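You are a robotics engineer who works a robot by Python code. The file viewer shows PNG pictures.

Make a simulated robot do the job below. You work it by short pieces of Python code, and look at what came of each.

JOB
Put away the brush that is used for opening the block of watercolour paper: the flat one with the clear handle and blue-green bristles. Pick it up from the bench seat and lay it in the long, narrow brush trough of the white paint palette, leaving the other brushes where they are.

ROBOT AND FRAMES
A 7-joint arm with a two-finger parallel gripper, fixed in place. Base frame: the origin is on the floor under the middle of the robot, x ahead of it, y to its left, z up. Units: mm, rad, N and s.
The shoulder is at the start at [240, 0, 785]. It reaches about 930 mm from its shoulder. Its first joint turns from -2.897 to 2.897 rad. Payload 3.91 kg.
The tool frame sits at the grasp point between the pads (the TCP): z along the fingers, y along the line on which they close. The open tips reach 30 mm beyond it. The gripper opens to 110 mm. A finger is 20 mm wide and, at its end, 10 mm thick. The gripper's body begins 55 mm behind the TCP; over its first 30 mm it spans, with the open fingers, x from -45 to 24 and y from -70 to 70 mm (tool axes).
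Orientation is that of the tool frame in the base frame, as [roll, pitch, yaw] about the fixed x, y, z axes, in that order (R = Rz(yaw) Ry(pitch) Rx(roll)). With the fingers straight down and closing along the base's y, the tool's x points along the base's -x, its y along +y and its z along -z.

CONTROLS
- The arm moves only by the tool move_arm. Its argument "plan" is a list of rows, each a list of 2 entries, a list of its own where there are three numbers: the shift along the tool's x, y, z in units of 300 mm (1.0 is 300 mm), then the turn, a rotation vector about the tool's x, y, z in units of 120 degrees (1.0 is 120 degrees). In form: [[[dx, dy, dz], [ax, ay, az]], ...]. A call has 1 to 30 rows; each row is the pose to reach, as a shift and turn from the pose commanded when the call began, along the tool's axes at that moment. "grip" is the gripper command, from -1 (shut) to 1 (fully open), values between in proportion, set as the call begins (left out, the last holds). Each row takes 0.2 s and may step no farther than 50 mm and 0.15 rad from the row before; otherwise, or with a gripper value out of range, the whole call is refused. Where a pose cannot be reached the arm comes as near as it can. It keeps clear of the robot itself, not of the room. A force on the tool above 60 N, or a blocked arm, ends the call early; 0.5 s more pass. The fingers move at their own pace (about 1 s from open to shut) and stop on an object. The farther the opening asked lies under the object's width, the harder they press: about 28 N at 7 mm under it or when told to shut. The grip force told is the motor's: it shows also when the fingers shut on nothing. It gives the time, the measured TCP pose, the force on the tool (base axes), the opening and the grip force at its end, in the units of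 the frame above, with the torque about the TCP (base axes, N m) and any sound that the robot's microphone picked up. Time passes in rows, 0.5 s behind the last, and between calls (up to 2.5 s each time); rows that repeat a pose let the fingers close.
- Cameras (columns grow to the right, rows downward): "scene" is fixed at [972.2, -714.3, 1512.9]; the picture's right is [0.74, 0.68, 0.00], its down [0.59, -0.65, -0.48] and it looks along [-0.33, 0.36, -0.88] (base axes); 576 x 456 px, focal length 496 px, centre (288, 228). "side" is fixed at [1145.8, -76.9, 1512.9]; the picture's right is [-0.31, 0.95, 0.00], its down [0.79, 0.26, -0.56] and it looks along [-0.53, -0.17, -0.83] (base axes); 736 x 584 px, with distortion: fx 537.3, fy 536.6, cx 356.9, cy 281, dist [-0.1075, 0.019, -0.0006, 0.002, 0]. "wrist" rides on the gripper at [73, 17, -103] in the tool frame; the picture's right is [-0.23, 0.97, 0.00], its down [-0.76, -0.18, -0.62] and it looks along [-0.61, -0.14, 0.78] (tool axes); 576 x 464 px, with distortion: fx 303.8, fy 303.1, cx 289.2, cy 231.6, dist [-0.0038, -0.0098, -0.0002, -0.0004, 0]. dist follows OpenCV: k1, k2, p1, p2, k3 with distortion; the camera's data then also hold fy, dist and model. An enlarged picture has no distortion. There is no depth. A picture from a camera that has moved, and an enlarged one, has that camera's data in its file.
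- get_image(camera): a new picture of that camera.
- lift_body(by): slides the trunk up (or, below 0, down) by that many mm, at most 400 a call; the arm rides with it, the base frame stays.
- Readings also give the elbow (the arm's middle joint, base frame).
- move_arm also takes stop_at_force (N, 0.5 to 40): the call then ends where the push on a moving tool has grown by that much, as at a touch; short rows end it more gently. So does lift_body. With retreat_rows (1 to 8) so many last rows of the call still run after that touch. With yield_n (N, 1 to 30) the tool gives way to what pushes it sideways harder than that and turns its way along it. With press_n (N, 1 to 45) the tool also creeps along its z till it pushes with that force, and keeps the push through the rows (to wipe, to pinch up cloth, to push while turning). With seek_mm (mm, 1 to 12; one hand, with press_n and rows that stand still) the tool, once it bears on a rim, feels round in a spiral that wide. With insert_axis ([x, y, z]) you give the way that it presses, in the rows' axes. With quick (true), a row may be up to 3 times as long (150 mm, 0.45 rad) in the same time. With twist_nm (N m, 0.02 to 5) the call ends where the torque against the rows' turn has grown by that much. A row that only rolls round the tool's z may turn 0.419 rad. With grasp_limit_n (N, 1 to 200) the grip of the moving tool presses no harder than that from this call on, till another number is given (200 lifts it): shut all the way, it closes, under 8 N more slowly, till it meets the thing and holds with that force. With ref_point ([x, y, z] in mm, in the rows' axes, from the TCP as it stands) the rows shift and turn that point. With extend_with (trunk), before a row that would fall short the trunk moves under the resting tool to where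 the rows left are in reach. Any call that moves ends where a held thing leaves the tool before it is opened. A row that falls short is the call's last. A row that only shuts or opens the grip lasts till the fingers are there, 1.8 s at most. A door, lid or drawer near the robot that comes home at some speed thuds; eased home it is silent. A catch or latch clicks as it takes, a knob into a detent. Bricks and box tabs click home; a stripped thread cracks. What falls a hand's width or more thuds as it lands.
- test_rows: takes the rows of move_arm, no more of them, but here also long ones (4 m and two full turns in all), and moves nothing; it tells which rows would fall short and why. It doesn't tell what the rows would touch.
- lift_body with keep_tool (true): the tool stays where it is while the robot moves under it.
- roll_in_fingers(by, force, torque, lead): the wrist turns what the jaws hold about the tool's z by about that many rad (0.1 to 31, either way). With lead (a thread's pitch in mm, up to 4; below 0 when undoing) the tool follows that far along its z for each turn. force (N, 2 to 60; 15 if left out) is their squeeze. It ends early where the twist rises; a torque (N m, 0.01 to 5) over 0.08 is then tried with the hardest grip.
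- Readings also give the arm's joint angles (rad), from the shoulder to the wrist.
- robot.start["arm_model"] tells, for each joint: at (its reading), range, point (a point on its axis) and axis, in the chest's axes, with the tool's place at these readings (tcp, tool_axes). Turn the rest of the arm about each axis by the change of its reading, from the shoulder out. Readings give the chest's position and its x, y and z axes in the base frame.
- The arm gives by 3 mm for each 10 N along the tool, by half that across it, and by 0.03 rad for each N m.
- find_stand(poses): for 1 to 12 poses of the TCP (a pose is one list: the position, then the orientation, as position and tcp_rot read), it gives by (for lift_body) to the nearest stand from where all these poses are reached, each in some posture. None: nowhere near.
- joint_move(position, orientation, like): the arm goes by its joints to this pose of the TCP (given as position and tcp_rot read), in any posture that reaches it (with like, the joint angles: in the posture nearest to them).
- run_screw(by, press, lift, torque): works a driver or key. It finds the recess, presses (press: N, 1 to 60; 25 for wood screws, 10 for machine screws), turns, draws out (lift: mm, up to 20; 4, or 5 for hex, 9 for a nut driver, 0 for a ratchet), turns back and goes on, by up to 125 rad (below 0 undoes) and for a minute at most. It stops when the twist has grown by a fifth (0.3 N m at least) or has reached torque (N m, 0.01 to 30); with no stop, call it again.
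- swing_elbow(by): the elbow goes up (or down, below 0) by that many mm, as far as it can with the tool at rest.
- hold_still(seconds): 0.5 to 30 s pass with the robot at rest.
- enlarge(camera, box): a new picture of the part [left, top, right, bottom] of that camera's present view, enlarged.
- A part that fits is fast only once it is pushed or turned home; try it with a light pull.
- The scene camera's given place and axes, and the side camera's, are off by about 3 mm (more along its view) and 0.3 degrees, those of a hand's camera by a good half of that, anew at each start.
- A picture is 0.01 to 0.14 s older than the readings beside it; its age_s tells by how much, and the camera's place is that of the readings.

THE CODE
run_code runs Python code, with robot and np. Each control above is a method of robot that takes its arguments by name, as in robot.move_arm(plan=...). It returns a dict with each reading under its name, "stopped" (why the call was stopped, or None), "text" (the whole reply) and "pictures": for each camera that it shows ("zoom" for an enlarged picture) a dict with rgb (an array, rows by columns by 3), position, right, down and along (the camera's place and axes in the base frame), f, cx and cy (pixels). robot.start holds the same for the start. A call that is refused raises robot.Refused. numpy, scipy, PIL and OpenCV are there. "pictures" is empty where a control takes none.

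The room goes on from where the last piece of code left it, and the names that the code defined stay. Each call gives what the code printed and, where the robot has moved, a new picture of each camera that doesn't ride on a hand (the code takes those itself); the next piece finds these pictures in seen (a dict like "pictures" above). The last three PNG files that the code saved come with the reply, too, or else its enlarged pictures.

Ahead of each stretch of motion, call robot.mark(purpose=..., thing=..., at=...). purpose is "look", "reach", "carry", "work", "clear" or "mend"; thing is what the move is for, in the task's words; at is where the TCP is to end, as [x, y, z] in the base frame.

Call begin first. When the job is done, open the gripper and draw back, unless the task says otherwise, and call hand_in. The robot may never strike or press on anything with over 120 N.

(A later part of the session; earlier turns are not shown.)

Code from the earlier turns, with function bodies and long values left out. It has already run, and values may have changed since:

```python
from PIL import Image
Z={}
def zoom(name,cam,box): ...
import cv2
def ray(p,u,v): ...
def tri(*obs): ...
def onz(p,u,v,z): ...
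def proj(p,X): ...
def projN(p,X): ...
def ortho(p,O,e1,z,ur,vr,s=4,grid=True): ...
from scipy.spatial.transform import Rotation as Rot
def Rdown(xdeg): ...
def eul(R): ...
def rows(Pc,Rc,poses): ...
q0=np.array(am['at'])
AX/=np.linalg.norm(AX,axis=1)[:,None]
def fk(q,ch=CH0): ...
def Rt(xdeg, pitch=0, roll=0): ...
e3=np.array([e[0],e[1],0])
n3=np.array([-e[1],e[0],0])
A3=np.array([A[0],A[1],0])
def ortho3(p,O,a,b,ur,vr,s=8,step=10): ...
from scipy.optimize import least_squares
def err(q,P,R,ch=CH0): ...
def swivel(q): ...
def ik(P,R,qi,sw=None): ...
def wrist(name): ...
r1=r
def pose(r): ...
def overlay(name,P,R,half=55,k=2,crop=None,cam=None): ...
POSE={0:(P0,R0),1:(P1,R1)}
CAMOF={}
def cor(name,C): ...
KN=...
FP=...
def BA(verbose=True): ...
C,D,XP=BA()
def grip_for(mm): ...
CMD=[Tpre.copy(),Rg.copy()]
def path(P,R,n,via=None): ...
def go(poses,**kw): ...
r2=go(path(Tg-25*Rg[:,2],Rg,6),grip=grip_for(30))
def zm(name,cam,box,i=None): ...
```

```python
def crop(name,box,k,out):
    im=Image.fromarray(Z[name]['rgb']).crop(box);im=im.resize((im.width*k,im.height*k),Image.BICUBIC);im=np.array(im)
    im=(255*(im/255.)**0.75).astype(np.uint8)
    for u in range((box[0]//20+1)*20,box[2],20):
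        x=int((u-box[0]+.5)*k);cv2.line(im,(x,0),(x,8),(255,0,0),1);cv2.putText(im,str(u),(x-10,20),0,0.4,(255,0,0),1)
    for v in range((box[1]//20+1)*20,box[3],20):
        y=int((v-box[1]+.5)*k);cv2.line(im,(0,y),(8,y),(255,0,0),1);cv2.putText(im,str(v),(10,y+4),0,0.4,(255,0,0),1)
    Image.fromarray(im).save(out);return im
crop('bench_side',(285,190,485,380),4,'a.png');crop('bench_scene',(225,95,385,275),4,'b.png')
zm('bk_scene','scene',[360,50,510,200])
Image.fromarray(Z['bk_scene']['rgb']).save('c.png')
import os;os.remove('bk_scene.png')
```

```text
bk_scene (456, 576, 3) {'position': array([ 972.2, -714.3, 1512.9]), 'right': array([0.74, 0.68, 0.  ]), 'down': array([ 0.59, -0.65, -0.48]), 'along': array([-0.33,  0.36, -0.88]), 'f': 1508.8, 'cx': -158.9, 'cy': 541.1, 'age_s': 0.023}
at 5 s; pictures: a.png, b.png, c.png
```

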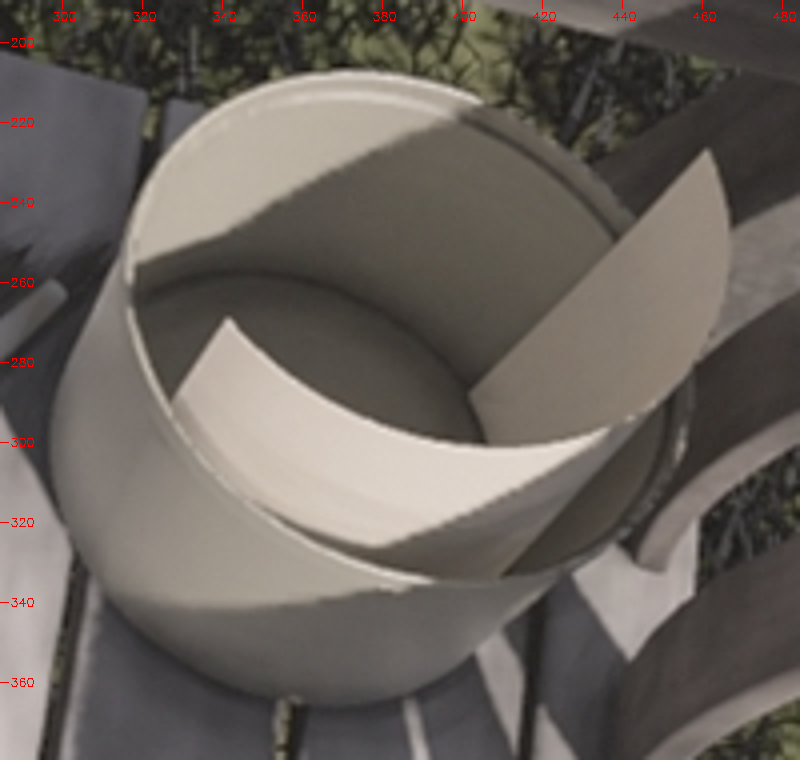

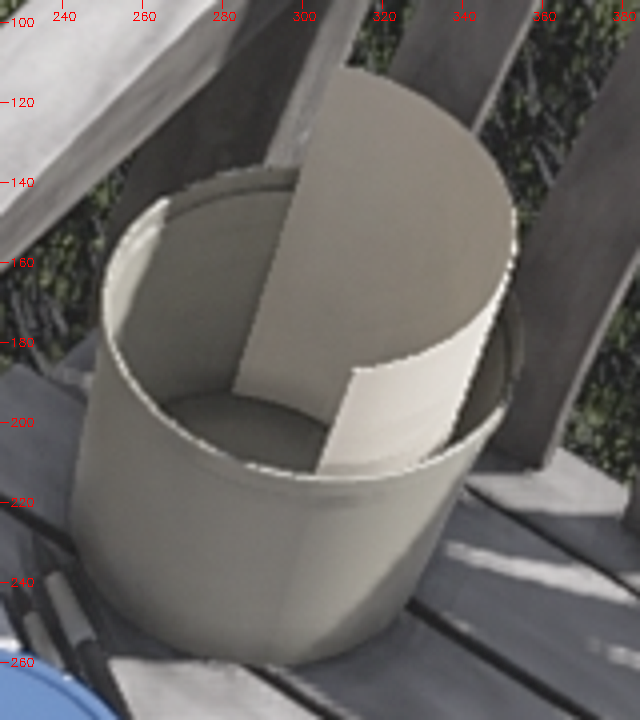

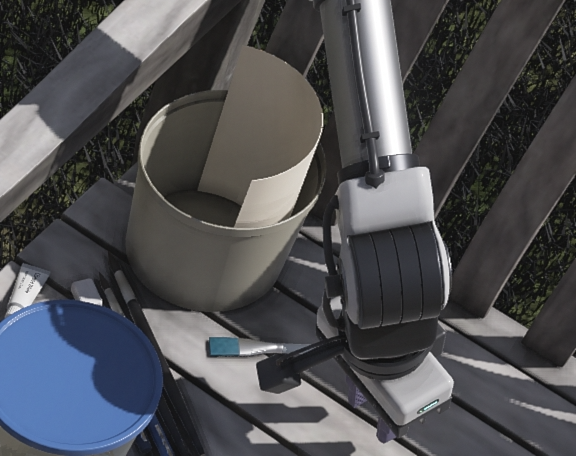

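```python
cs=cor('bench_side',C);cc=cor('bench_scene',C)
S=lambda x,y:(285+x/4-.5,190+y/4-.5);Cc=lambda x,y:(225+x/4-.5,95+y/4-.5)
rs=[S(*p) for p in[(123,260),(160,160),(250,90),(360,70),(480,100),(600,180),(695,400),(660,505),(560,572),(430,585),(300,550),(190,445),(140,350)]]
rc=[Cc(*p) for p in[(101,300),(125,230),(200,178),(280,165),(522,330),(505,410),(420,470),(320,481),(220,462),(135,392)]]
def fr(x):
    return [np.linalg.norm(onz(c,*p,x[2])[:2]-x[:2])-x[3] for c,ps in((cs,rs),(cc,rc)) for p in ps]
s=least_squares(fr,[595,165,550,80]);print('rim',s.x,np.abs(s.fun).max());RIM=s.x
pc1=tri((cs,*S(228,318)),(cc,*Cc(353,369)));pc2=tri((cs,*S(709,150)),(cc,*Cc(333,68)));print(pc1,pc2)
zp=(pc1[0][2]+pc2[0][2])/2
PAP=np.array([onz(cs,*S(*p),zp) for p in[(228,318),(290,380),(380,425),(500,447),(600,432),(680,385),(725,290),(709,150)]]);print(PAP)
print(np.array([onz(cc,*Cc(*p),zp) for p in[(353,369),(430,350),(495,300),(516,230),(480,140),(400,85)]]))
# hand model in the tool frame
def box(x,y,z): return np.array([[a,b,c] for a in x for b in y for c in z],float)
cr=np.array([-0.23,0.97,0]);cd=np.array([-0.76,-0.18,-0.62]);ca=np.array([-0.61,-0.14,0.78])
CAMB=np.array([[73,17,-103]+a*cr+b*cd+c*ca for a in(-16,16) for b in(-16,16) for c in(-28,0)])
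BOX=[box((-26,24),(-56,56),(-112,-55)),box((-52,-24),(-17,17),(-112,-66)),CAMB]
def drawmodel(name,P,R,k=2):
    p=cor(name,C);im=cv2.resize(Z[name]['rgb'],None,fx=k,fy=k,interpolation=cv2.INTER_CUBIC);im=(255*(im/255.)**0.7).astype(np.uint8)
    T=lambda X:tuple(int(round((v+.5)*k-.5)) for v in proj(p,P+R@X))
    for B in BOX:
        for i in range(8):
            for j in(1,2,4):
                if not i&j: cv2.line(im,T(B[i]),T(B[i|j]),(255,255,0),1,cv2.LINE_AA)
    for zz,rr in((-125,42),(-205,50)):
        pts=[T(np.array([rr*np.cos(a),rr*np.sin(a),zz])) for a in np.linspace(0,2*np.pi,40)]
        cv2.polylines(im,[np.array(pts)],False,(0,255,255),1,cv2.LINE_AA)
    return im
Image.fromarray(drawmodel('b3_scene',*POSE[2])).save('a.png');Image.fromarray(drawmodel('b3_side',*POSE[2])).save('b.png')
```

```text
rim [604.18 172.5  541.17  79.39] 2.277552001688676
(array([649.5 , 112.54, 596.55]), array([0.46, 0.46])) (array([556.94, 232.37, 594.14]), array([0.14, 0.14]))
[[649.35 112.64 595.35]
 [662.16 130.65 595.35]
 [667.59 154.78 595.35]
 [664.   185.43 595.35]
 [651.53 210.06 595.35]
 [631.35 229.18 595.35]
 [599.41 238.82 595.35]
 [557.55 232.02 595.35]]
[[648.61 113.94 595.35]
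 [663.69 139.56 595.35]
 [667.46 174.8  595.35]
 [654.09 208.22 595.35]
 [619.18 236.95 595.35]
 [581.23 240.5  595.35]]
at 5 s; pictures: a.png, b.png
```

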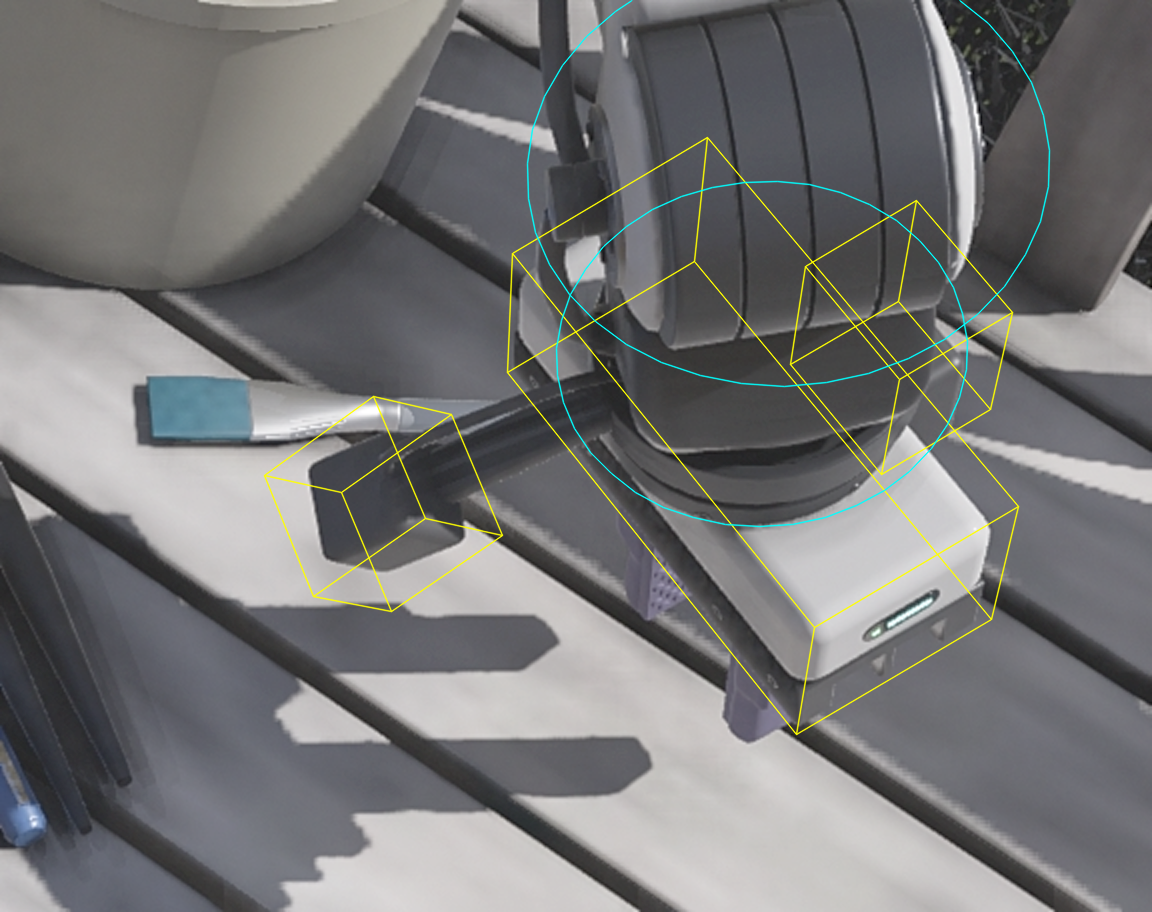

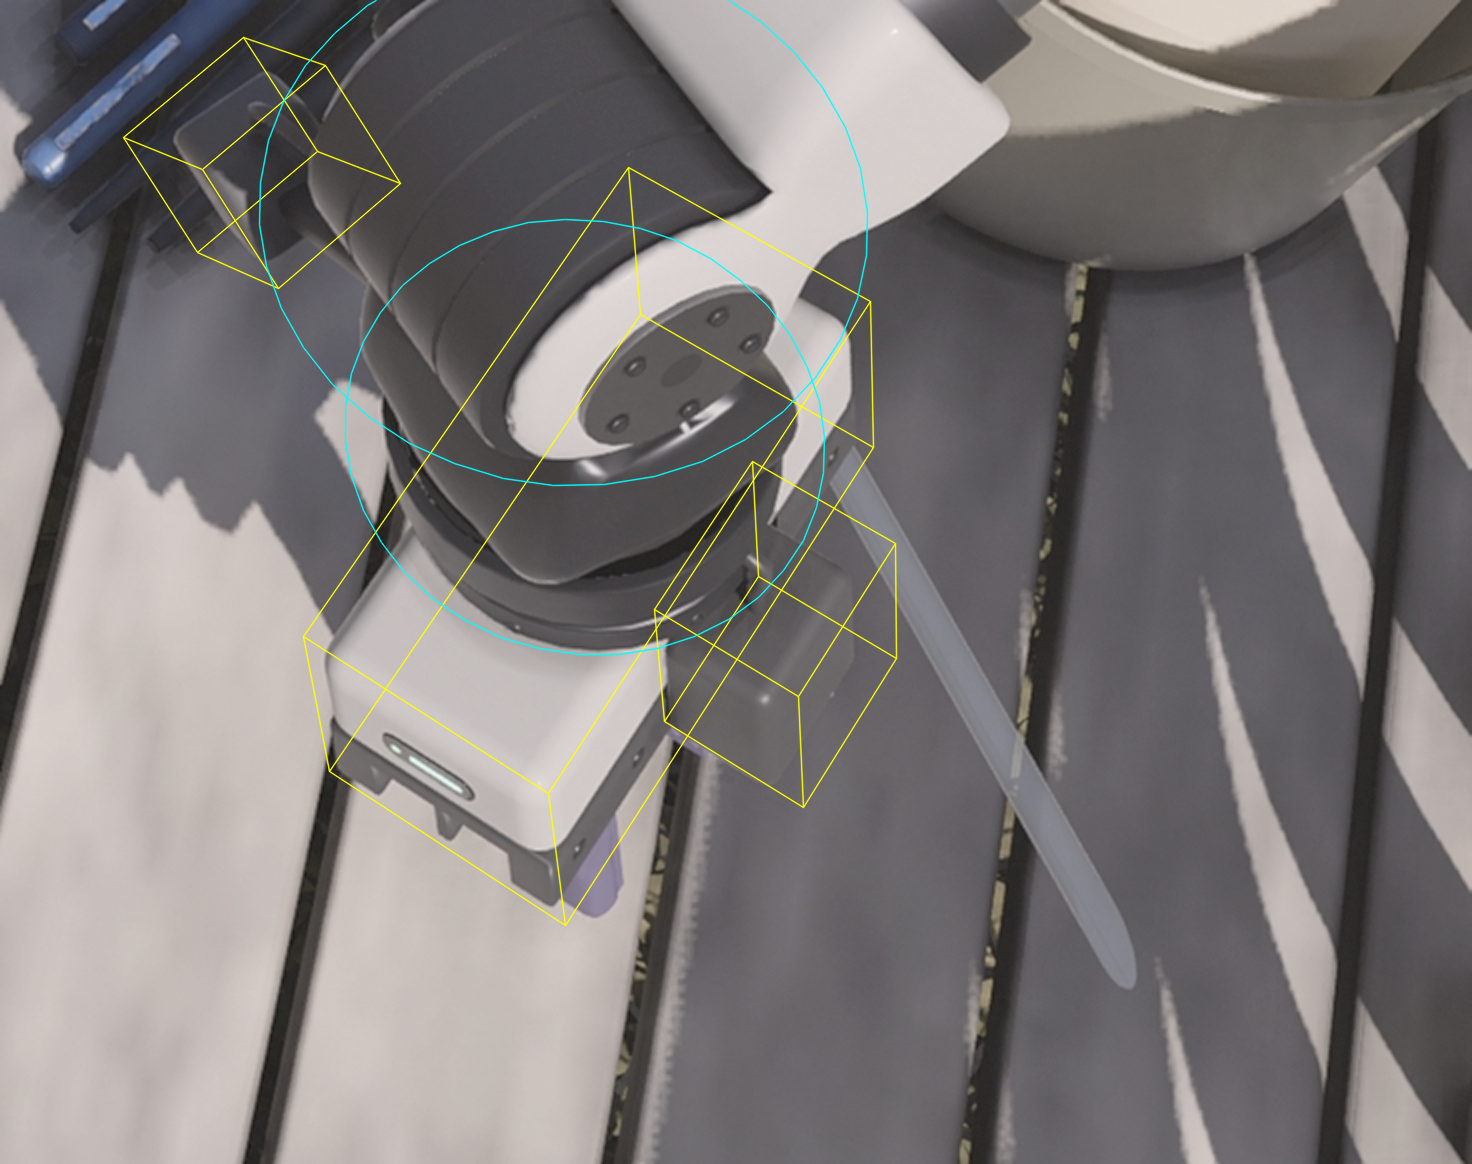

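```python
a=np.linspace(0,2*np.pi,120)
OBS=[np.c_[RIM[0]+r_*np.cos(a),RIM[1]+r_*np.sin(a),np.full(120,z_)] for r_,z_ in zip(np.linspace(70,80.5,13),np.linspace(421,542,13))]
pp=np.vstack([np.linspace(PAP[i],PAP[i+1],10) for i in range(len(PAP)-1)])
OBS+= [pp-[0,0,dz] for dz in range(0,60,8)];OBS=np.vstack(OBS)
def dbox(B,X):
    o=B[0];ax=[B[4]-o,B[2]-o,B[1]-o];d=0
    for v in ax:
        l=np.linalg.norm(v);t=(X-o)@v/l;d=d+np.maximum(0,np.maximum(-t,t-l))**2
    return np.sqrt(d).min()
def dcap(a,b,r,X):
    t=np.clip((X-a)@(b-a)/((b-a)@(b-a)),0,1);return (np.linalg.norm(X-a-t[:,None]*(b-a),axis=1)-r).min()
def clear(P,R,q):
    X=(OBS-P)@R;pts=fk(q)[2]
    return dict(body=dbox(BOX[0],X),cam=dbox(BOX[2],X),brk=dcap(np.array([85,20,-120.]),np.array([30,7,-125.]),12,X),neck=dcap(np.array([0,0,-140.]),np.array([0,0,-205.]),48,X),fore=dcap(pts[5],pts[4],45,OBS))
HEAD=np.array([674.9,83.6,425.4]);TIP=np.array([823.2,210.0,421.3]);bd=TIP-HEAD;bd[2]=0;bd/=np.linalg.norm(bd);ang=np.degrees(np.arctan2(bd[1],bd[0]));print(ang)
dA=XP['green end']-np.array([483.1,-676.4,620.5]);A3c=A3+[dA[0]+0.5,dA[1],0]
q2=np.array(r2['joint angles'])
for s_ in(71,80,90,100,110):
  for pit in(10,17,22,27):
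    R=Rt(ang+180,pit);cn=HEAD+s_*bd;cn[2]=422.5;T=cn-R@[10,0,30];q,er=ik(T,R,q2)
    Rp=Rt(164.4,pit);cp=A3c+(s_+13)*e3+23*n3+[0,0,615];W=cp-Rp@[10,0,30]-205*Rp[:,2]
    print(s_,pit,{k:round(v) for k,v in clear(T,R,q).items()},'reach',round(np.linalg.norm(W-[240,0,787])),fk(q)[2][3].round())
```

```text
40.441830042796504
71 10 {'body': 0, 'cam': 2, 'brk': 12, 'neck': 5, 'fore': 32} reach 730 [454. 286. 847.]
71 17 {'body': 0, 'cam': 6, 'brk': 12, 'neck': -3, 'fore': 23} reach 713 [459. 279. 863.]
71 22 {'body': 0, 'cam': 10, 'brk': 14, 'neck': -8, 'fore': 18} reach 702 [462. 275. 866.]
71 27 {'body': 0, 'cam': 14, 'brk': 16, 'neck': -9, 'fore': 17} reach 691 [464. 274. 864.]
80 10 {'body': 0, 'cam': 0, 'brk': 10, 'neck': 10, 'fore': 34} reach 736 [455. 286. 845.]
80 17 {'body': 0, 'cam': 4, 'brk': 9, 'neck': -1, 'fore': 25} reach 719 [459. 279. 861.]
80 22 {'body': 0, 'cam': 7, 'brk': 11, 'neck': -5, 'fore': 17} reach 707 [462. 275. 865.]
80 27 {'body': 0, 'cam': 11, 'brk': 13, 'neck': -9, 'fore': 14} reach 696 [465. 274. 863.]
90 10 {'body': 0, 'cam': 0, 'brk': 9, 'neck': 16, 'fore': 38} reach 742 [456. 286. 842.]
90 17 {'body': 0, 'cam': 1, 'brk': 6, 'neck': 3, 'fore': 26} reach 725 [460. 278. 859.]
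90 22 {'body': 0, 'cam': 4, 'brk': 8, 'neck': -3, 'fore': 18} reach 713 [463. 275. 864.]
90 27 {'body': 0, 'cam': 7, 'brk': 11, 'neck': -7, 'fore': 12} reach 701 [465. 273. 863.]
100 10 {'body': 3, 'cam': 0, 'brk': 7, 'neck': 22, 'fore': 41} reach 748 [457. 285. 838.]
100 17 {'body': 0, 'cam': 0, 'brk': 3, 'neck': 8, 'fore': 28} reach 730 [461. 278. 857.]
100 22 {'body': 0, 'cam': 2, 'brk': 6, 'neck': 0, 'fore': 20} reach 718 [464. 275. 863.]
100 27 {'body': 0, 'cam': 5, 'brk': 9, 'neck': -5, 'fore': 11} reach 707 [466. 273. 863.]
110 10 {'body': 11, 'cam': 0, 'brk': 8, 'neck': 28, 'fore': 44} reach 755 [459. 285. 835.]
110 17 {'body': 0, 'cam': 0, 'brk': 2, 'neck': 14, 'fore': 31} reach 737 [462. 278. 854.]
110 22 {'body': 0, 'cam': 0, 'brk': 4, 'neck': 4, 'fore': 21} reach 724 [465. 274. 861.]
110 27 {'body': 0, 'cam': 3, 'brk': 7, 'neck': -3, 'fore': 13} reach 713 [467. 272. 862.]
at 5 s; pictures: none, as the robot has not moved
```

```python
def onx(p,u,v,x):
    o,d=ray(p,u,v);return o+d*(x-o[0])/d[0]
print('armrest',tri((cs,537,200),(cc,316,66)),tri((cs,538,163),(cc,291,45)))
for u,v in[(538,163),(640,95),(734,33)]: print('post outer',onx(cs,u,v,473))
for u,v in[(537,203),(630,150),(712,103)]: print('post inner',onx(cs,u,v,518))
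print('slat bases',[onz(cc,u,v,421).round() for u,v in[(357,211),(398,236),(440,263),(484,290)]])
def clear2(P,R,q):
    d=clear(P,R,q);d['box']=dbox(BOX[1],(OBS-P)@R);return d
qf=q2.copy();qf[6]+=3.6
for s_ in(95,100,105,110,115,120):
  for lean in(0,5,10,14):
    R=Rt(ang,-lean);cn=HEAD+s_*bd;cn[2]=422.5;T=cn-R@[-10,0,30];q,er=ik(T,R,qf,40)
    out=[]
    for roll in(0,10,15,20):
        Rp=Rt(-15.6,-(lean+5),-roll);cp=A3c+(s_+12)*e3+23*n3+[0,0,617];W=cp-Rp@[-10,0,30]-205*Rp[:,2];out.append(round(np.linalg.norm(W-[240,0,787])))
    print(s_,lean,{k:round(v) for k,v in clear2(T,R,q).items()},'reach',out,q,round(er,1),fk(q)[2][3].round())
```

```text
armrest (array([517.12, 298.83, 617.76]), array([4.05, 4.05])) (array([471.51, 296.09, 628.45]), array([0.5, 0.5]))
post outer [473.   295.17 631.21]
post outer [473.   326.35 776.96]
post outer [473.   349.42 881.93]
post inner [518.   299.75 620.37]
post inner [518.   331.04 747.02]
post inner [518.   353.24 838.03]
slat bases [array([672., 278., 421.]), array([750., 278., 421.]), array([829., 276., 421.]), array([907., 277., 421.])]
95 0 {'body': 14, 'cam': 122, 'brk': 92, 'neck': 39, 'fore': 59, 'box': 28} reach [758, 727, 712, 698] [-0.9   1.86  2.25  1.61 -1.92 -0.91  1.95] 0.0 [480. 259. 868.]
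95 5 {'body': 6, 'cam': 113, 'brk': 84, 'neck': 29, 'fore': 50, 'box': 23} reach [745, 714, 699, 685] [-0.91  1.88  2.24  1.68 -1.77 -0.87  1.82] 0.0 [476. 260. 874.]
95 10 {'body': 0, 'cam': 105, 'brk': 76, 'neck': 19, 'fore': 41, 'box': 20} reach [732, 700, 686, 672] [-0.92  1.89  2.24  1.75 -1.62 -0.85  1.67] 0.0 [473. 262. 878.]
95 14 {'body': 0, 'cam': 98, 'brk': 70, 'neck': 11, 'fore': 32, 'box': 18} reach [722, 690, 675, 661] [-0.92  1.9   2.25  1.8  -1.49 -0.84  1.55] 0.0 [472. 262. 880.]
100 0 {'body': 18, 'cam': 126, 'brk': 95, 'neck': 42, 'fore': 62, 'box': 30} reach [761, 730, 716, 701] [-0.89  1.86  2.25  1.59 -1.93 -0.92  1.97] 0.0 [482. 258. 866.]
100 5 {'body': 10, 'cam': 117, 'brk': 87, 'neck': 32, 'fore': 52, 'box': 25} reach [748, 717, 702, 688] [-0.91  1.88  2.25  1.66 -1.78 -0.88  1.83] 0.0 [477. 260. 872.]
100 10 {'body': 2, 'cam': 108, 'brk': 79, 'neck': 22, 'fore': 43, 'box': 21} reach [735, 704, 689, 675] [-0.92  1.89  2.24  1.73 -1.63 -0.85  1.69] 0.0 [474. 261. 877.]
100 14 {'body': 0, 'cam': 101, 'brk': 73, 'neck': 14, 'fore': 34, 'box': 19} reach [725, 693, 679, 665] [-0.92  1.9   2.25  1.79 -1.5  -0.84  1.57] 0.0 [472. 262. 879.]
105 0 {'body': 22, 'cam': 130, 'brk': 99, 'neck': 45, 'fore': 64, 'box': 33} reach [764, 734, 719, 705] [-0.89  1.86  2.25  1.57 -1.93 -0.92  1.98] 0.0 [483. 257. 865.]
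105 5 {'body': 14, 'cam': 121, 'brk': 90, 'neck': 35, 'fore': 54, 'box': 28} reach [751, 720, 705, 691] [-0.91  1.87  2.25  1.64 -1.79 -0.88  1.85] 0.0 [478. 260. 871.]
105 10 {'body': 6, 'cam': 112, 'brk': 82, 'neck': 25, 'fore': 45, 'box': 23} reach [738, 707, 692, 678] [-0.92  1.89  2.25  1.72 -1.64 -0.85  1.71] 0.0 [475. 261. 876.]
105 14 {'body': 0, 'cam': 105, 'brk': 76, 'neck': 17, 'fore': 36, 'box': 20} reach [728, 697, 682, 668] [-0.92  1.89  2.25  1.77 -1.51 -0.84  1.58] 0.0 [473. 262. 878.]
110 0 {'body': 27, 'cam': 135, 'brk': 103, 'neck': 48, 'fore': 67, 'box': 35} reach [767, 737, 722, 708] [-0.89  1.85  2.25  1.55 -1.94 -0.93  2.  ] 0.0 [484. 257. 863.]
110 5 {'body': 18, 'cam': 125, 'brk': 94, 'neck': 39, 'fore': 57, 'box': 30} reach [754, 723, 709, 695] [-0.9   1.87  2.25  1.63 -1.8  -0.88  1.87] 0.0 [479. 259. 869.]
110 10 {'body': 9, 'cam': 116, 'brk': 85, 'neck': 28, 'fore': 46, 'box': 25} reach [741, 710, 695, 682] [-0.91  1.88  2.25  1.7  -1.65 -0.85  1.72] 0.0 [476. 261. 874.]
110 14 {'body': 3, 'cam': 109, 'brk': 79, 'neck': 20, 'fore': 38, 'box': 21} reach [731, 700, 685, 671] [-0.92  1.89  2.25  1.75 -1.52 -0.84  1.6 ] 0.0 [474. 262. 877.]
115 0 {'body': 31, 'cam': 139, 'brk': 106, 'neck': 51, 'fore': 69, 'box': 38} reach [771, 740, 726, 712] [-0.88  1.85  2.25  1.53 -1.95 -0.93  2.02] 0.0 [485. 256. 861.]
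115 5 {'body': 22, 'cam': 129, 'brk': 97, 'neck': 43, 'fore': 59, 'box': 32} reach [757, 727, 712, 698] [-0.9   1.86  2.25  1.61 -1.81 -0.88  1.88] 0.0 [480. 259. 868.]
115 10 {'body': 13, 'cam': 120, 'brk': 89, 'neck': 31, 'fore': 48, 'box': 27} reach [744, 713, 699, 685] [-0.91  1.88  2.25  1.68 -1.66 -0.85  1.74] 0.0 [477. 260. 873.]
115 14 {'body': 6, 'cam': 113, 'brk': 82, 'neck': 23, 'fore': 40, 'box': 23} reach [734, 703, 688, 675] [-0.92  1.89  2.25  1.73 -1.53 -0.84  1.62] 0.0 [475. 261. 875.]
120 0 {'body': 35, 'cam': 143, 'brk': 110, 'neck': 55, 'fore': 72, 'box': 41} reach [774, 744, 729, 715] [-0.88  1.84  2.25  1.51 -1.96 -0.94  2.03] 0.0 [487. 255. 859.]
120 5 {'body': 26, 'cam': 133, 'brk': 101, 'neck': 45, 'fore': 62, 'box': 35} reach [760, 730, 716, 702] [-0.89  1.86  2.25  1.59 -1.82 -0.89  1.9 ] 0.0 [481. 258. 866.]
120 10 {'body': 17, 'cam': 124, 'brk': 92, 'neck': 35, 'fore': 50, 'box': 29} reach [747, 717, 702, 688] [-0.91  1.87  2.25  1.66 -1.67 -0.85  1.76] 0.0 [478. 260. 871.]
120 14 {'body': 10, 'cam': 116, 'brk': 85, 'neck': 26, 'fore': 42, 'box': 25} reach [737, 706, 692, 678] [-0.91  1.88  2.25  1.72 -1.54 -0.84  1.64] 0.0 [475. 261. 874.]
at 5 s; pictures: none, as the robot has not moved
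```

```python
def axes(q):
    R=np.eye(3);out=[]
    for i in range(7):
        out.append(R@AX[i]);R=R@Rot.from_rotvec(AX[i]*(q[i]-q0[i])).as_matrix()
    return np.array(out)
def elbowcyl(q,E=None,r_=50,h=(-55,55)):
    ax=axes(q)[3];E=fk(q)[2][3] if E is None else E;u=np.cross(ax,[1,0,0]);u/=np.linalg.norm(u);v=np.cross(ax,u)
    return [np.array([E+t*ax+r_*(np.cos(a)*u+np.sin(a)*v) for a in np.linspace(0,2*np.pi,40)]) for t in h]
zm('el_side','side',[560,170,736,330]);os.remove('el_side.png')
def drawcyl(name,cyl,k,box=None):
    p=cor(name,C);im=cv2.resize(Z[name]['rgb'],None,fx=k,fy=k,interpolation=cv2.INTER_CUBIC);im=(255*(im/255.)**0.6).astype(np.uint8)
    for c in cyl: cv2.polylines(im,[np.array([((proj(p,X)+.5)*k).astype(int) for X in c])],False,(255,255,0),1,cv2.LINE_AA)
    return im if box is None else im[box[1]*k:box[3]*k,box[0]*k:box[2]*k]
Image.fromarray(drawcyl('el_side',elbowcyl(q2,np.array(r2['elbow'])),1)).save('a.png')
Image.fromarray(np.hstack([drawcyl('side',elbowcyl(q0),4,(360,90,490,210)),drawcyl('scene',elbowcyl(q0),4,(220,0,360,120))])).save('b.png')
SG=110;LEAN=5
Rg=Rt(ang,-LEAN);cn=HEAD+SG*bd;cn[2]=422.5;Tg=cn-Rg@[-10,0,30];Tpre=Tg-28*Rg[:,2];print(Tg,Tpre)
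for sw in(40,46,52,58):
    q,er=ik(Tpre,Rg,qf,sw);qg,_=ik(Tg,Rg,q)
    pc=lambda q:min((295+(X[2]-631)*0.215-X[1])*0.978 for c in elbowcyl(q) for X in c)
    print(sw,q,round(er,1),fk(q)[2][3],'post clearance',round(pc(q)),round(pc(qg)))
print('now',pc(q2),swivel(q2))
```

```text
el_side (582, 736, 3) {'position': array([1145.8,  -76.9, 1512.9]), 'right': array([-0.31,  0.95,  0.  ]), 'down': array([ 0.79,  0.26, -0.56]), 'along': array([-0.53, -0.17, -0.83]), 'f': 1848.5, 'cx': -674.9, 'cy': 403.6, 'age_s': 0.014}
[764.21 159.72 453.26] [762.35 158.14 481.15]
40 [-0.92  1.92  2.21  1.66 -1.84 -0.91  1.88] 0.0 [471.08 259.82 887.81] post clearance 14 11
46 [-0.87  1.98  2.3   1.66 -1.93 -0.84  1.91] 0.0 [479.12 244.16 906.01] post clearance 33 30
52 [-0.81  2.03  2.4   1.66 -2.03 -0.77  1.95] 0.0 [487.32 226.64 922.33] post clearance 55 50
58 [-0.74  2.08  2.5   1.66 -2.14 -0.7   2.01] 0.0 [495.59 207.44 936.6 ] post clearance 78 73
now 51.058429275513994 29.5873469260288
at 5 s; pictures: a.png, b.png
```

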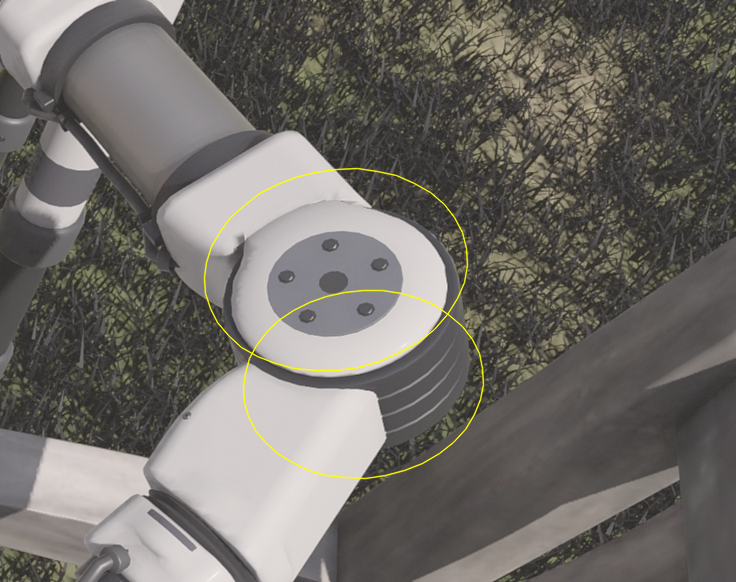

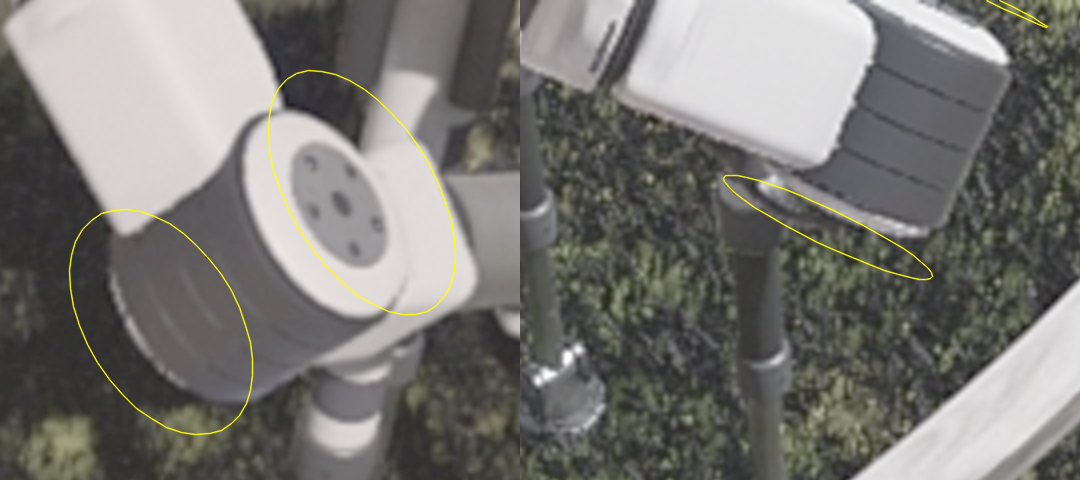

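```python
Tpre=Tg-36*Rg[:,2];qpre,er=ik(Tpre,Rg,qf,56);print(Tpre,qpre,er)
for t in np.linspace(0,1,13):
    q=q2+(qpre-q2)*t;p,R,pts=fk(q)
    tips=min((p+R@[a,b,30])[2] for a in(-10,10) for b in(-25,25));ymax=max((p+R@X)[1] for B in BOX for X in B)
    print(round(t,2),p.round(),'tip z',round(tips),'ymax',round(ymax),{k:round(v) for k,v in clear2(p,R,q).items()},'post',round(pc(q)))
```

```text
[761.82 157.69 489.12] [-0.77  2.08  2.46  1.67 -2.11 -0.73  1.99] 8.422839578382673e-13
0.0 [824.  94. 476.] tip z 444 ymax 128 {'body': 97, 'cam': 141, 'brk': 147, 'neck': 118, 'fore': 103, 'box': 137} post 51
0.08 [819.  97. 475.] tip z 441 ymax 137 {'body': 87, 'cam': 107, 'brk': 117, 'neck': 112, 'fore': 103, 'box': 139} post 52
0.17 [813. 100. 475.] tip z 440 ymax 147 {'body': 82, 'cam': 76, 'brk': 87, 'neck': 105, 'fore': 103, 'box': 142} post 52
0.25 [807. 104. 474.] tip z 439 ymax 151 {'body': 84, 'cam': 47, 'brk': 59, 'neck': 99, 'fore': 102, 'box': 145} post 53
0.33 [801. 108. 475.] tip z 440 ymax 154 {'body': 93, 'cam': 34, 'brk': 40, 'neck': 92, 'fore': 101, 'box': 146} post 54
0.42 [796. 112. 475.] tip z 441 ymax 164 {'body': 96, 'cam': 29, 'brk': 39, 'neck': 85, 'fore': 100, 'box': 144} post 56
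0.5 [790. 118. 476.] tip z 442 ymax 191 {'body': 79, 'cam': 40, 'brk': 51, 'neck': 79, 'fore': 98, 'box': 132} post 58
0.58 [785. 123. 477.] tip z 444 ymax 210 {'body': 57, 'cam': 60, 'brk': 72, 'neck': 73, 'fore': 96, 'box': 117} post 59
0.67 [780. 129. 479.] tip z 446 ymax 221 {'body': 40, 'cam': 81, 'brk': 92, 'neck': 66, 'fore': 94, 'box': 101} post 62
0.75 [775. 136. 481.] tip z 449 ymax 230 {'body': 33, 'cam': 101, 'brk': 97, 'neck': 60, 'fore': 91, 'box': 85} post 64
0.83 [770. 142. 483.] tip z 452 ymax 232 {'body': 30, 'cam': 115, 'brk': 100, 'neck': 54, 'fore': 88, 'box': 69} post 66
0.92 [766. 150. 486.] tip z 455 ymax 226 {'body': 19, 'cam': 127, 'brk': 103, 'neck': 48, 'fore': 85, 'box': 51} post 69
1.0 [762. 158. 489.] tip z 458 ymax 213 {'body': 18, 'cam': 136, 'brk': 104, 'neck': 43, 'fore': 82, 'box': 31} post 72
at 5 s; pictures: none, as the robot has not moved
```

```python
Tpre=Tg-38*Rg[:,2];qpre,er=ik(Tpre,Rg,qf,56)
robot.mark(purpose='reach',thing='flat brush with the clear handle and blue-green bristles',at=[float(x) for x in Tg])
r3=robot.joint_move(position=[float(x) for x in Tpre],orientation=[float(x) for x in eul(Rg)],like=[float(x) for x in qpre])
print(r3['text']);CMD[:]=[Tpre.copy(),Rg.copy()];print(Tpre,eul(Rg))
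POSE[3]=pose(r3);wrist('w4');CAMOF['w4']=('wrist',3)
for X in (HEAD,HEAD+63*bd,TIP): print(proj(cor('w4',C),X))
```

```text
time_s: 9.8
position: [761.3, 157.8, 489.5]
tcp_rot: [3.14, -0.089, 0.709]
force: [0.4, -0.1, -0.2]
ft_torque: [0.02, -0.01, 0.01]
opening: 29.4
grasp_force: 0.1
joint angles: [-0.953, 1.911, 2.162, 1.667, -1.815, -0.951, 1.873]
elbow: [465.1, 266.8, 884.1]
trunk travel left (down, up): [-300.0, 382.0]
chest position: [140.3, -0.2, 784.5]
chest axes: [[1.0, 0.0, 0.0], [0.0, 1.0, 0.0], [0.0, 0.0, 1.0]]
[761.69 157.57 491.11] [ 3.14 -0.09  0.71]
[326.78 296.02]
[312.04 231.12]
[258.49  -6.84]
at 10 s; pictures: scene, side, w4.png
```

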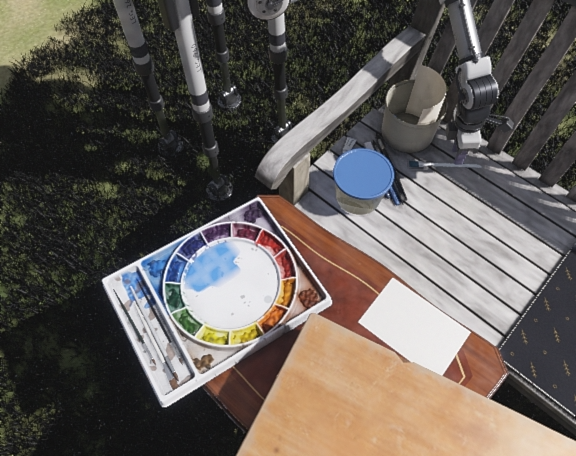

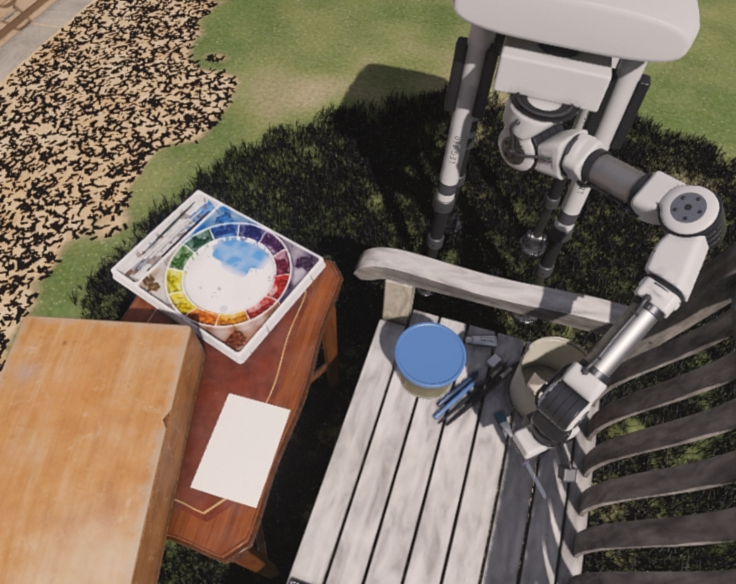

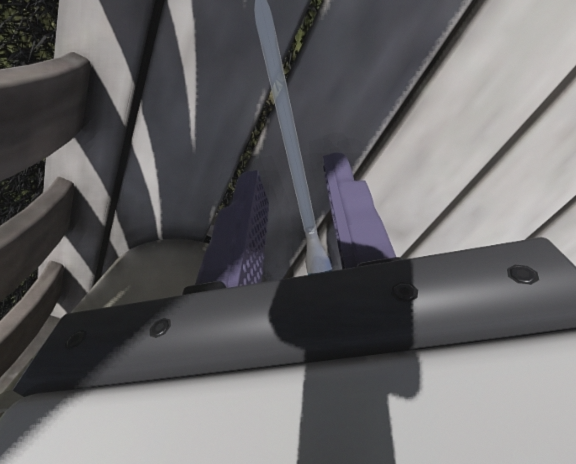

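```python
q1=np.array(r1['joint angles']);q3=np.array(r3['joint angles'])
def pcr(q): return min((295+(X[2]-631)*0.215-X[1])*0.978 for c in elbowcyl(q,None,47,(-42,42)) for X in c)
def sim(q,poses,ch=None):
    for P,R in poses: q,er=ik(P,R,q)
    return q,er
Pa,Ra,_=fk(q1);Pb,Rb,_=fk(q2);CMD_=list(CMD);CMD[:]=[Pa,Ra];qs,_=sim(q1,path(Pb,Rb,8));CMD[:]=CMD_
print('swivel before',swivel(q1),'predicted',swivel(qs),'real',swivel(q2))
qs,_=sim(q3,path(Tg,Rg,5));print('now',swivel(q3),pcr(q3),'at grasp',swivel(qs),pcr(qs))
zm('w4_a','wrist',[215,0,365,121],3)
zm('w4_b','wrist',[230,150,380,271],3)
zm('b4_scene','scene',[400,120,520,215])
```

```text
swivel before 32.89574436130584 predicted 32.99280984513597 real 29.5873469260288
now 37.47870184199287 18.982898599572053 at grasp 37.475844714916434 14.922791237679498
w4_a (461, 576, 3) {'position': array([820.5, 186.6, 600.2]), 'right': array([ 0.46, -0.89, -0.02]), 'down': array([-0.73, -0.39,  0.55]), 'along': array([-0.5 , -0.24, -0.83]), 'f': 1140.2, 'cx': 284.6, 'cy': 876.9, 'age_s': 0.03}
w4_b (461, 576, 3) {'position': array([820.5, 186.6, 600.2]), 'right': array([ 0.46, -0.89, -0.02]), 'down': array([-0.73, -0.39,  0.55]), 'along': array([-0.5 , -0.24, -0.83]), 'f': 1153.7, 'cx': 227.7, 'cy': 310.7, 'age_s': 0.03}
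b4_scene (456, 576, 3) {'position': array([ 972.2, -714.3, 1512.9]), 'right': array([0.74, 0.68, 0.  ]), 'down': array([ 0.59, -0.65, -0.48]), 'along': array([-0.33,  0.36, -0.88]), 'f': 2382.3, 'cx': -537.6, 'cy': 518.4, 'age_s': 0.014}
at 10 s; pictures: w4_a.png, w4_b.png, b4_scene.png
```

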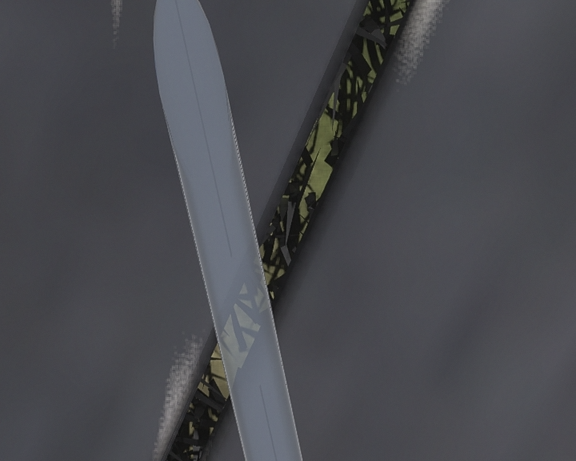

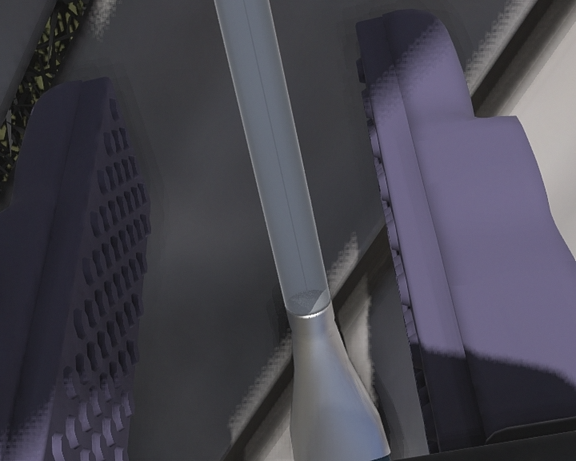

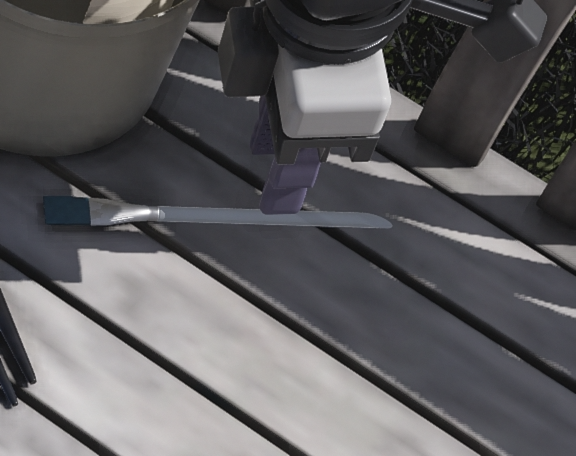

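```python
zm('b4_side','side',[470,395,600,510])
zm('e4_side','side',[600,150,736,290])
```

```text
b4_side (582, 736, 3) {'position': array([1145.8,  -76.9, 1512.9]), 'right': array([-0.31,  0.95,  0.  ]), 'down': array([ 0.79,  0.26, -0.56]), 'along': array([-0.53, -0.17, -0.83]), 'f': 2526.1, 'cx': -494.7, 'cy': -541.8, 'age_s': 0.038}
e4_side (582, 736, 3) {'position': array([1145.8,  -76.9, 1512.9]), 'right': array([-0.31,  0.95,  0.  ]), 'down': array([ 0.79,  0.26, -0.56]), 'along': array([-0.53, -0.17, -0.83]), 'f': 2107.7, 'cx': -904.9, 'cy': 544.4, 'age_s': 0.038}
at 10 s; pictures: b4_side.png, e4_side.png
```

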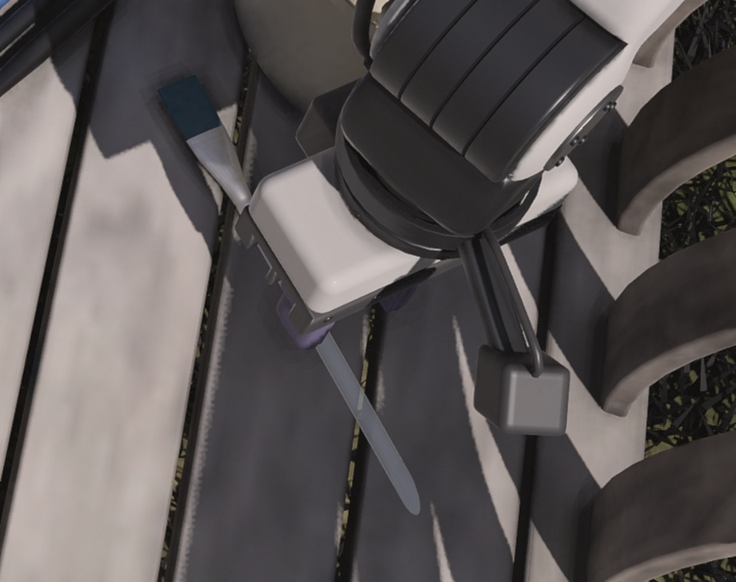

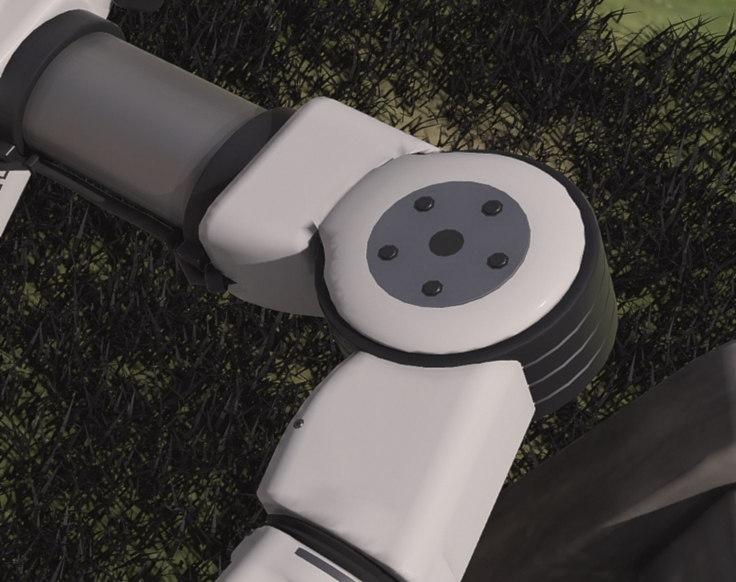

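```python
KN=[k for k in KN if not k[0].startswith('w1')]+[('w1_l',1,(10,-55.6,30),360,99,4),('w1_l',1,(-10,-55.6,30),459,286,4),('w1_r',1,(10,55.6,30),133,134,4),('w1_r',1,(-10,55.6,30),128,363,4),
   ('w2_f',2,(10,-15.4,30),128,132,3),('w2_f',2,(-10,-15.4,30),169,260,3),('w2_f',2,(10,15.4,30),375,79,3)]
FP['junc2']=[('w4_b',309,307.5),('w3_a',354,283),('b3_scene',200,207.5),('b4_scene',158,214)]
FP['fa2']=[('b4_side',187,141),('b4_scene',91,224),('b3_scene',126,220),('w4_b',389,455)]
FP['fb2']=[('b4_side',222,124),('b4_scene',90,198),('b3_scene',124,189)]
FP['tip2']=[('b4_side',418,514),('b4_scene',392,225),('b3_side',565,493)]
FP['ca2']=[('b4_side',160,91),('b4_scene',44,223)];FP['cb2']=[('b4_side',196,75),('b4_scene',43,196)]
C,D,XP=BA()
for z_ in(424,425.5,427):
    print(z_,onz(cor('w4_b',C),242,0,z_),onz(cor('w4_b',C),274,150,z_),onz(cor('w4_a',C),274,460,z_),onz(cor('w4_a',C),196,100,z_),'| w2',onz(cor('w3_a',C),205,461,z_))
```

```text
cost 54.94628094201259 big: [('w1_l', (10, -55.6, 30), array([ 6.9, -1.4])), ('w1_l', (-10, -55.6, 30), array([6. , 1.9])), ('w1_r', (-10, 55.6, 30), array([2.2, 4. ])), ('w2_f', (10, -15.4, 30), array([-6.5, -1.2])), ('w2_f', (-10, -15.4, 30), array([-4.4,  1.5])), ('w2_f', (10, 15.4, 30), array([-10.1,  -1.1])), ('w4_b', 'junc2', array([ 2.1, -3.7]))]
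scene [-2.47  0.45 -0.21] [-0.26 -0.16  0.2 ]
side [ 1.67 -0.66 -0.14] [ 0.02 -0.08 -0.13]
wrist [-3.24  0.39  1.37] [0.11 0.22 0.08]
{0: array([ 0.12,  0.03, -0.02]), 1: array([ 0.05, -0.09, -0.01]), 2: array([-0.69,  0.08,  0.34]), 3: array([ 0.58, -0.01, -0.32])}
f1 [801.1   58.26 424.73] [0.53 0.72 1.34]
f2 [818.16  51.52 425.36] [0.53 0.69 1.26]
junc [823.42  90.07 425.94] [0.54 0.76 1.26]
tip [869.97 212.34 421.24] [0.61 0.95 1.33]
c1 [791.76  34.44 425.11] [0.72 0.83 1.68]
c2 [809.07  28.3  425.4 ] [0.7  0.82 1.67]
green end [ 477.09 -682.73  612.24] [1.66 1.19 2.3 ]
green tip [ 650.41 -722.98  611.09] [1.36 1.18 2.24]
green ferr [ 603.13 -712.63  610.48] [1.43 1.18 2.25]
white end [ 496.   -656.53  611.81] [1.6  1.14 2.25]
white tip [ 701.06 -714.18  611.2 ] [1.28 1.15 2.21]
black end [ 492.71 -638.63  610.85] [1.6  1.12 2.23]
black tip [ 684.19 -689.83  610.71] [1.29 1.12 2.18]
cream end [ 524.49 -672.11  611.04] [1.55 1.15 2.25]
junc2 [723.33 125.24 424.34] [0.5  0.58 0.86]
fa2 [699.62  94.02 424.31] [0.61 0.56 0.99]
fb2 [688.56 107.03 426.83] [0.8  1.02 1.75]
tip2 [822.97 210.06 419.95] [0.79 1.07 2.07]
ca2 [678.95  79.54 420.75] [0.98 1.01 2.09]
cb2 [667.69  93.18 422.65] [1.   1.04 2.11]
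424 [766.1  162.34 424.  ] [746.09 145.7  424.  ] [779.06 173.36 424.  ] [813.76 202.37 424.  ] | w2 [743.87 141.91 424.  ]
425.5 [766.55 162.57 425.5 ] [746.71 146.08 425.5 ] [779.39 173.49 425.5 ] [813.8  202.26 425.5 ] | w2 [744.23 140.35 425.5 ]
427 [766.99 162.8  427.  ] [747.33 146.45 427.  ] [779.73 173.62 427.  ] [813.84 202.14 427.  ] | w2 [744.58 138.79 427.  ]
at 10 s; pictures: none, as the robot has not moved
```

```python
r4=robot.swing_elbow(by=40);print(r4['text']);q4=np.array(r4['joint angles']);print(swivel(q4),pcr(q4))
wrist('w5');print(np.abs(cv2.GaussianBlur(Z['w5']['rgb'],(5,5),0).astype(float)-cv2.GaussianBlur(Z['w4']['rgb'],(5,5),0))[0:220,240:330].mean())
```

```text
time_s: 10.6
position: [761.5, 157.4, 489.3]
tcp_rot: [3.14, -0.091, 0.709]
force: [-0.1, 0.3, -0.3]
ft_torque: [0.01, 0.0, 0.02]
opening: 29.4
grasp_force: 0.2
joint angles: [-0.846, 2.026, 2.346, 1.667, -1.993, -0.803, 1.934]
elbow: [477.9, 230.8, 919.8]
trunk travel left (down, up): [-300.0, 382.0]
chest position: [138.6, 1.2, 785.5]
chest axes: [[1.0, 0.0001, 0.0002], [-0.0001, 1.0, 0.0001], [-0.0002, -0.0001, 1.0]]
49.37973906917659 58.661843743078634
10.49070707070707
at 11 s; pictures: scene, side, w5.png
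```

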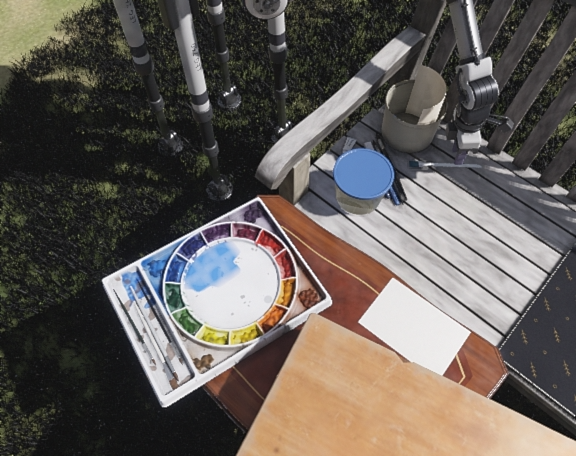

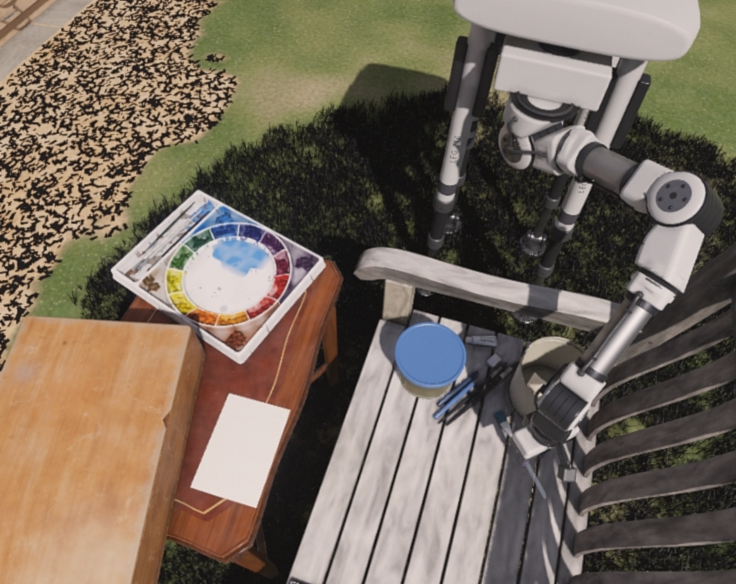

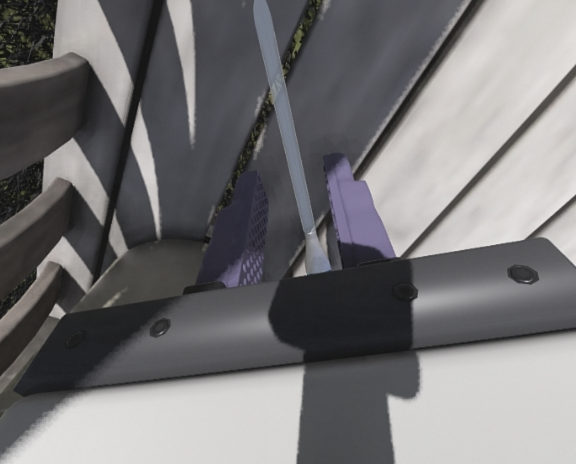

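```python
CMD[:]=[np.array([761.5,157.6,489.8]),Rg.copy()]
Tg=Tg+0.7*np.array([-bd[1],bd[0],0])
robot.mark(purpose='reach',thing='flat brush with the clear handle and blue-green bristles',at=[float(x) for x in Tg-[0,0,1]])
ps=[(CMD[0]+(Tg+[0,0,2.5]-CMD[0])*t,Rg) for t in np.linspace(0,1,8)[1:]]+[(Tg+[0,0,dz],Rg) for dz in(1,0,-1,-2,-3,-4,-5)]+[(Tg+[0,0,-4],Rg)]
r5=go(ps,grip=grip_for(22),stop_at_force=2.5,retreat_rows=1)
P5,R5=pose(r5);print('low corner',P5+R5@[-10,0,30],pcr(np.array(r5['joint angles'])))
wrist('w6');POSE[5]=pose(r5);CAMOF['w6']=('wrist',5)
```

```text
time_s: 13.7
position: [765.0, 161.1, 452.4]
tcp_rot: [3.14, -0.091, 0.709]
force: [-0.6, 0.2, 1.7]
ft_torque: [0.01, 0.0, 0.03]
opening: 21.5
grasp_force: 0.1
joint angles: [-0.937, 1.827, 2.19, 1.625, -1.744, -0.929, 1.855]
elbow: [470.3, 267.0, 855.5]
joints allow a turn about the tool's z of: [1.047, -4.887]
trunk travel left (down, up): [-300.0, 382.0]
chest position: [140.2, -0.1, 781.9]
chest axes: [[1.0, 0.0, 0.0001], [0.0, 1.0, 0.0], [-0.0001, 0.0, 1.0]]
cmd [763.75 160.25 449.26] [3.142, -0.087, 0.706]
low corner [759.54 156.35 421.62] 9.879777344251606
at 14 s; pictures: scene, side, w6.png
```

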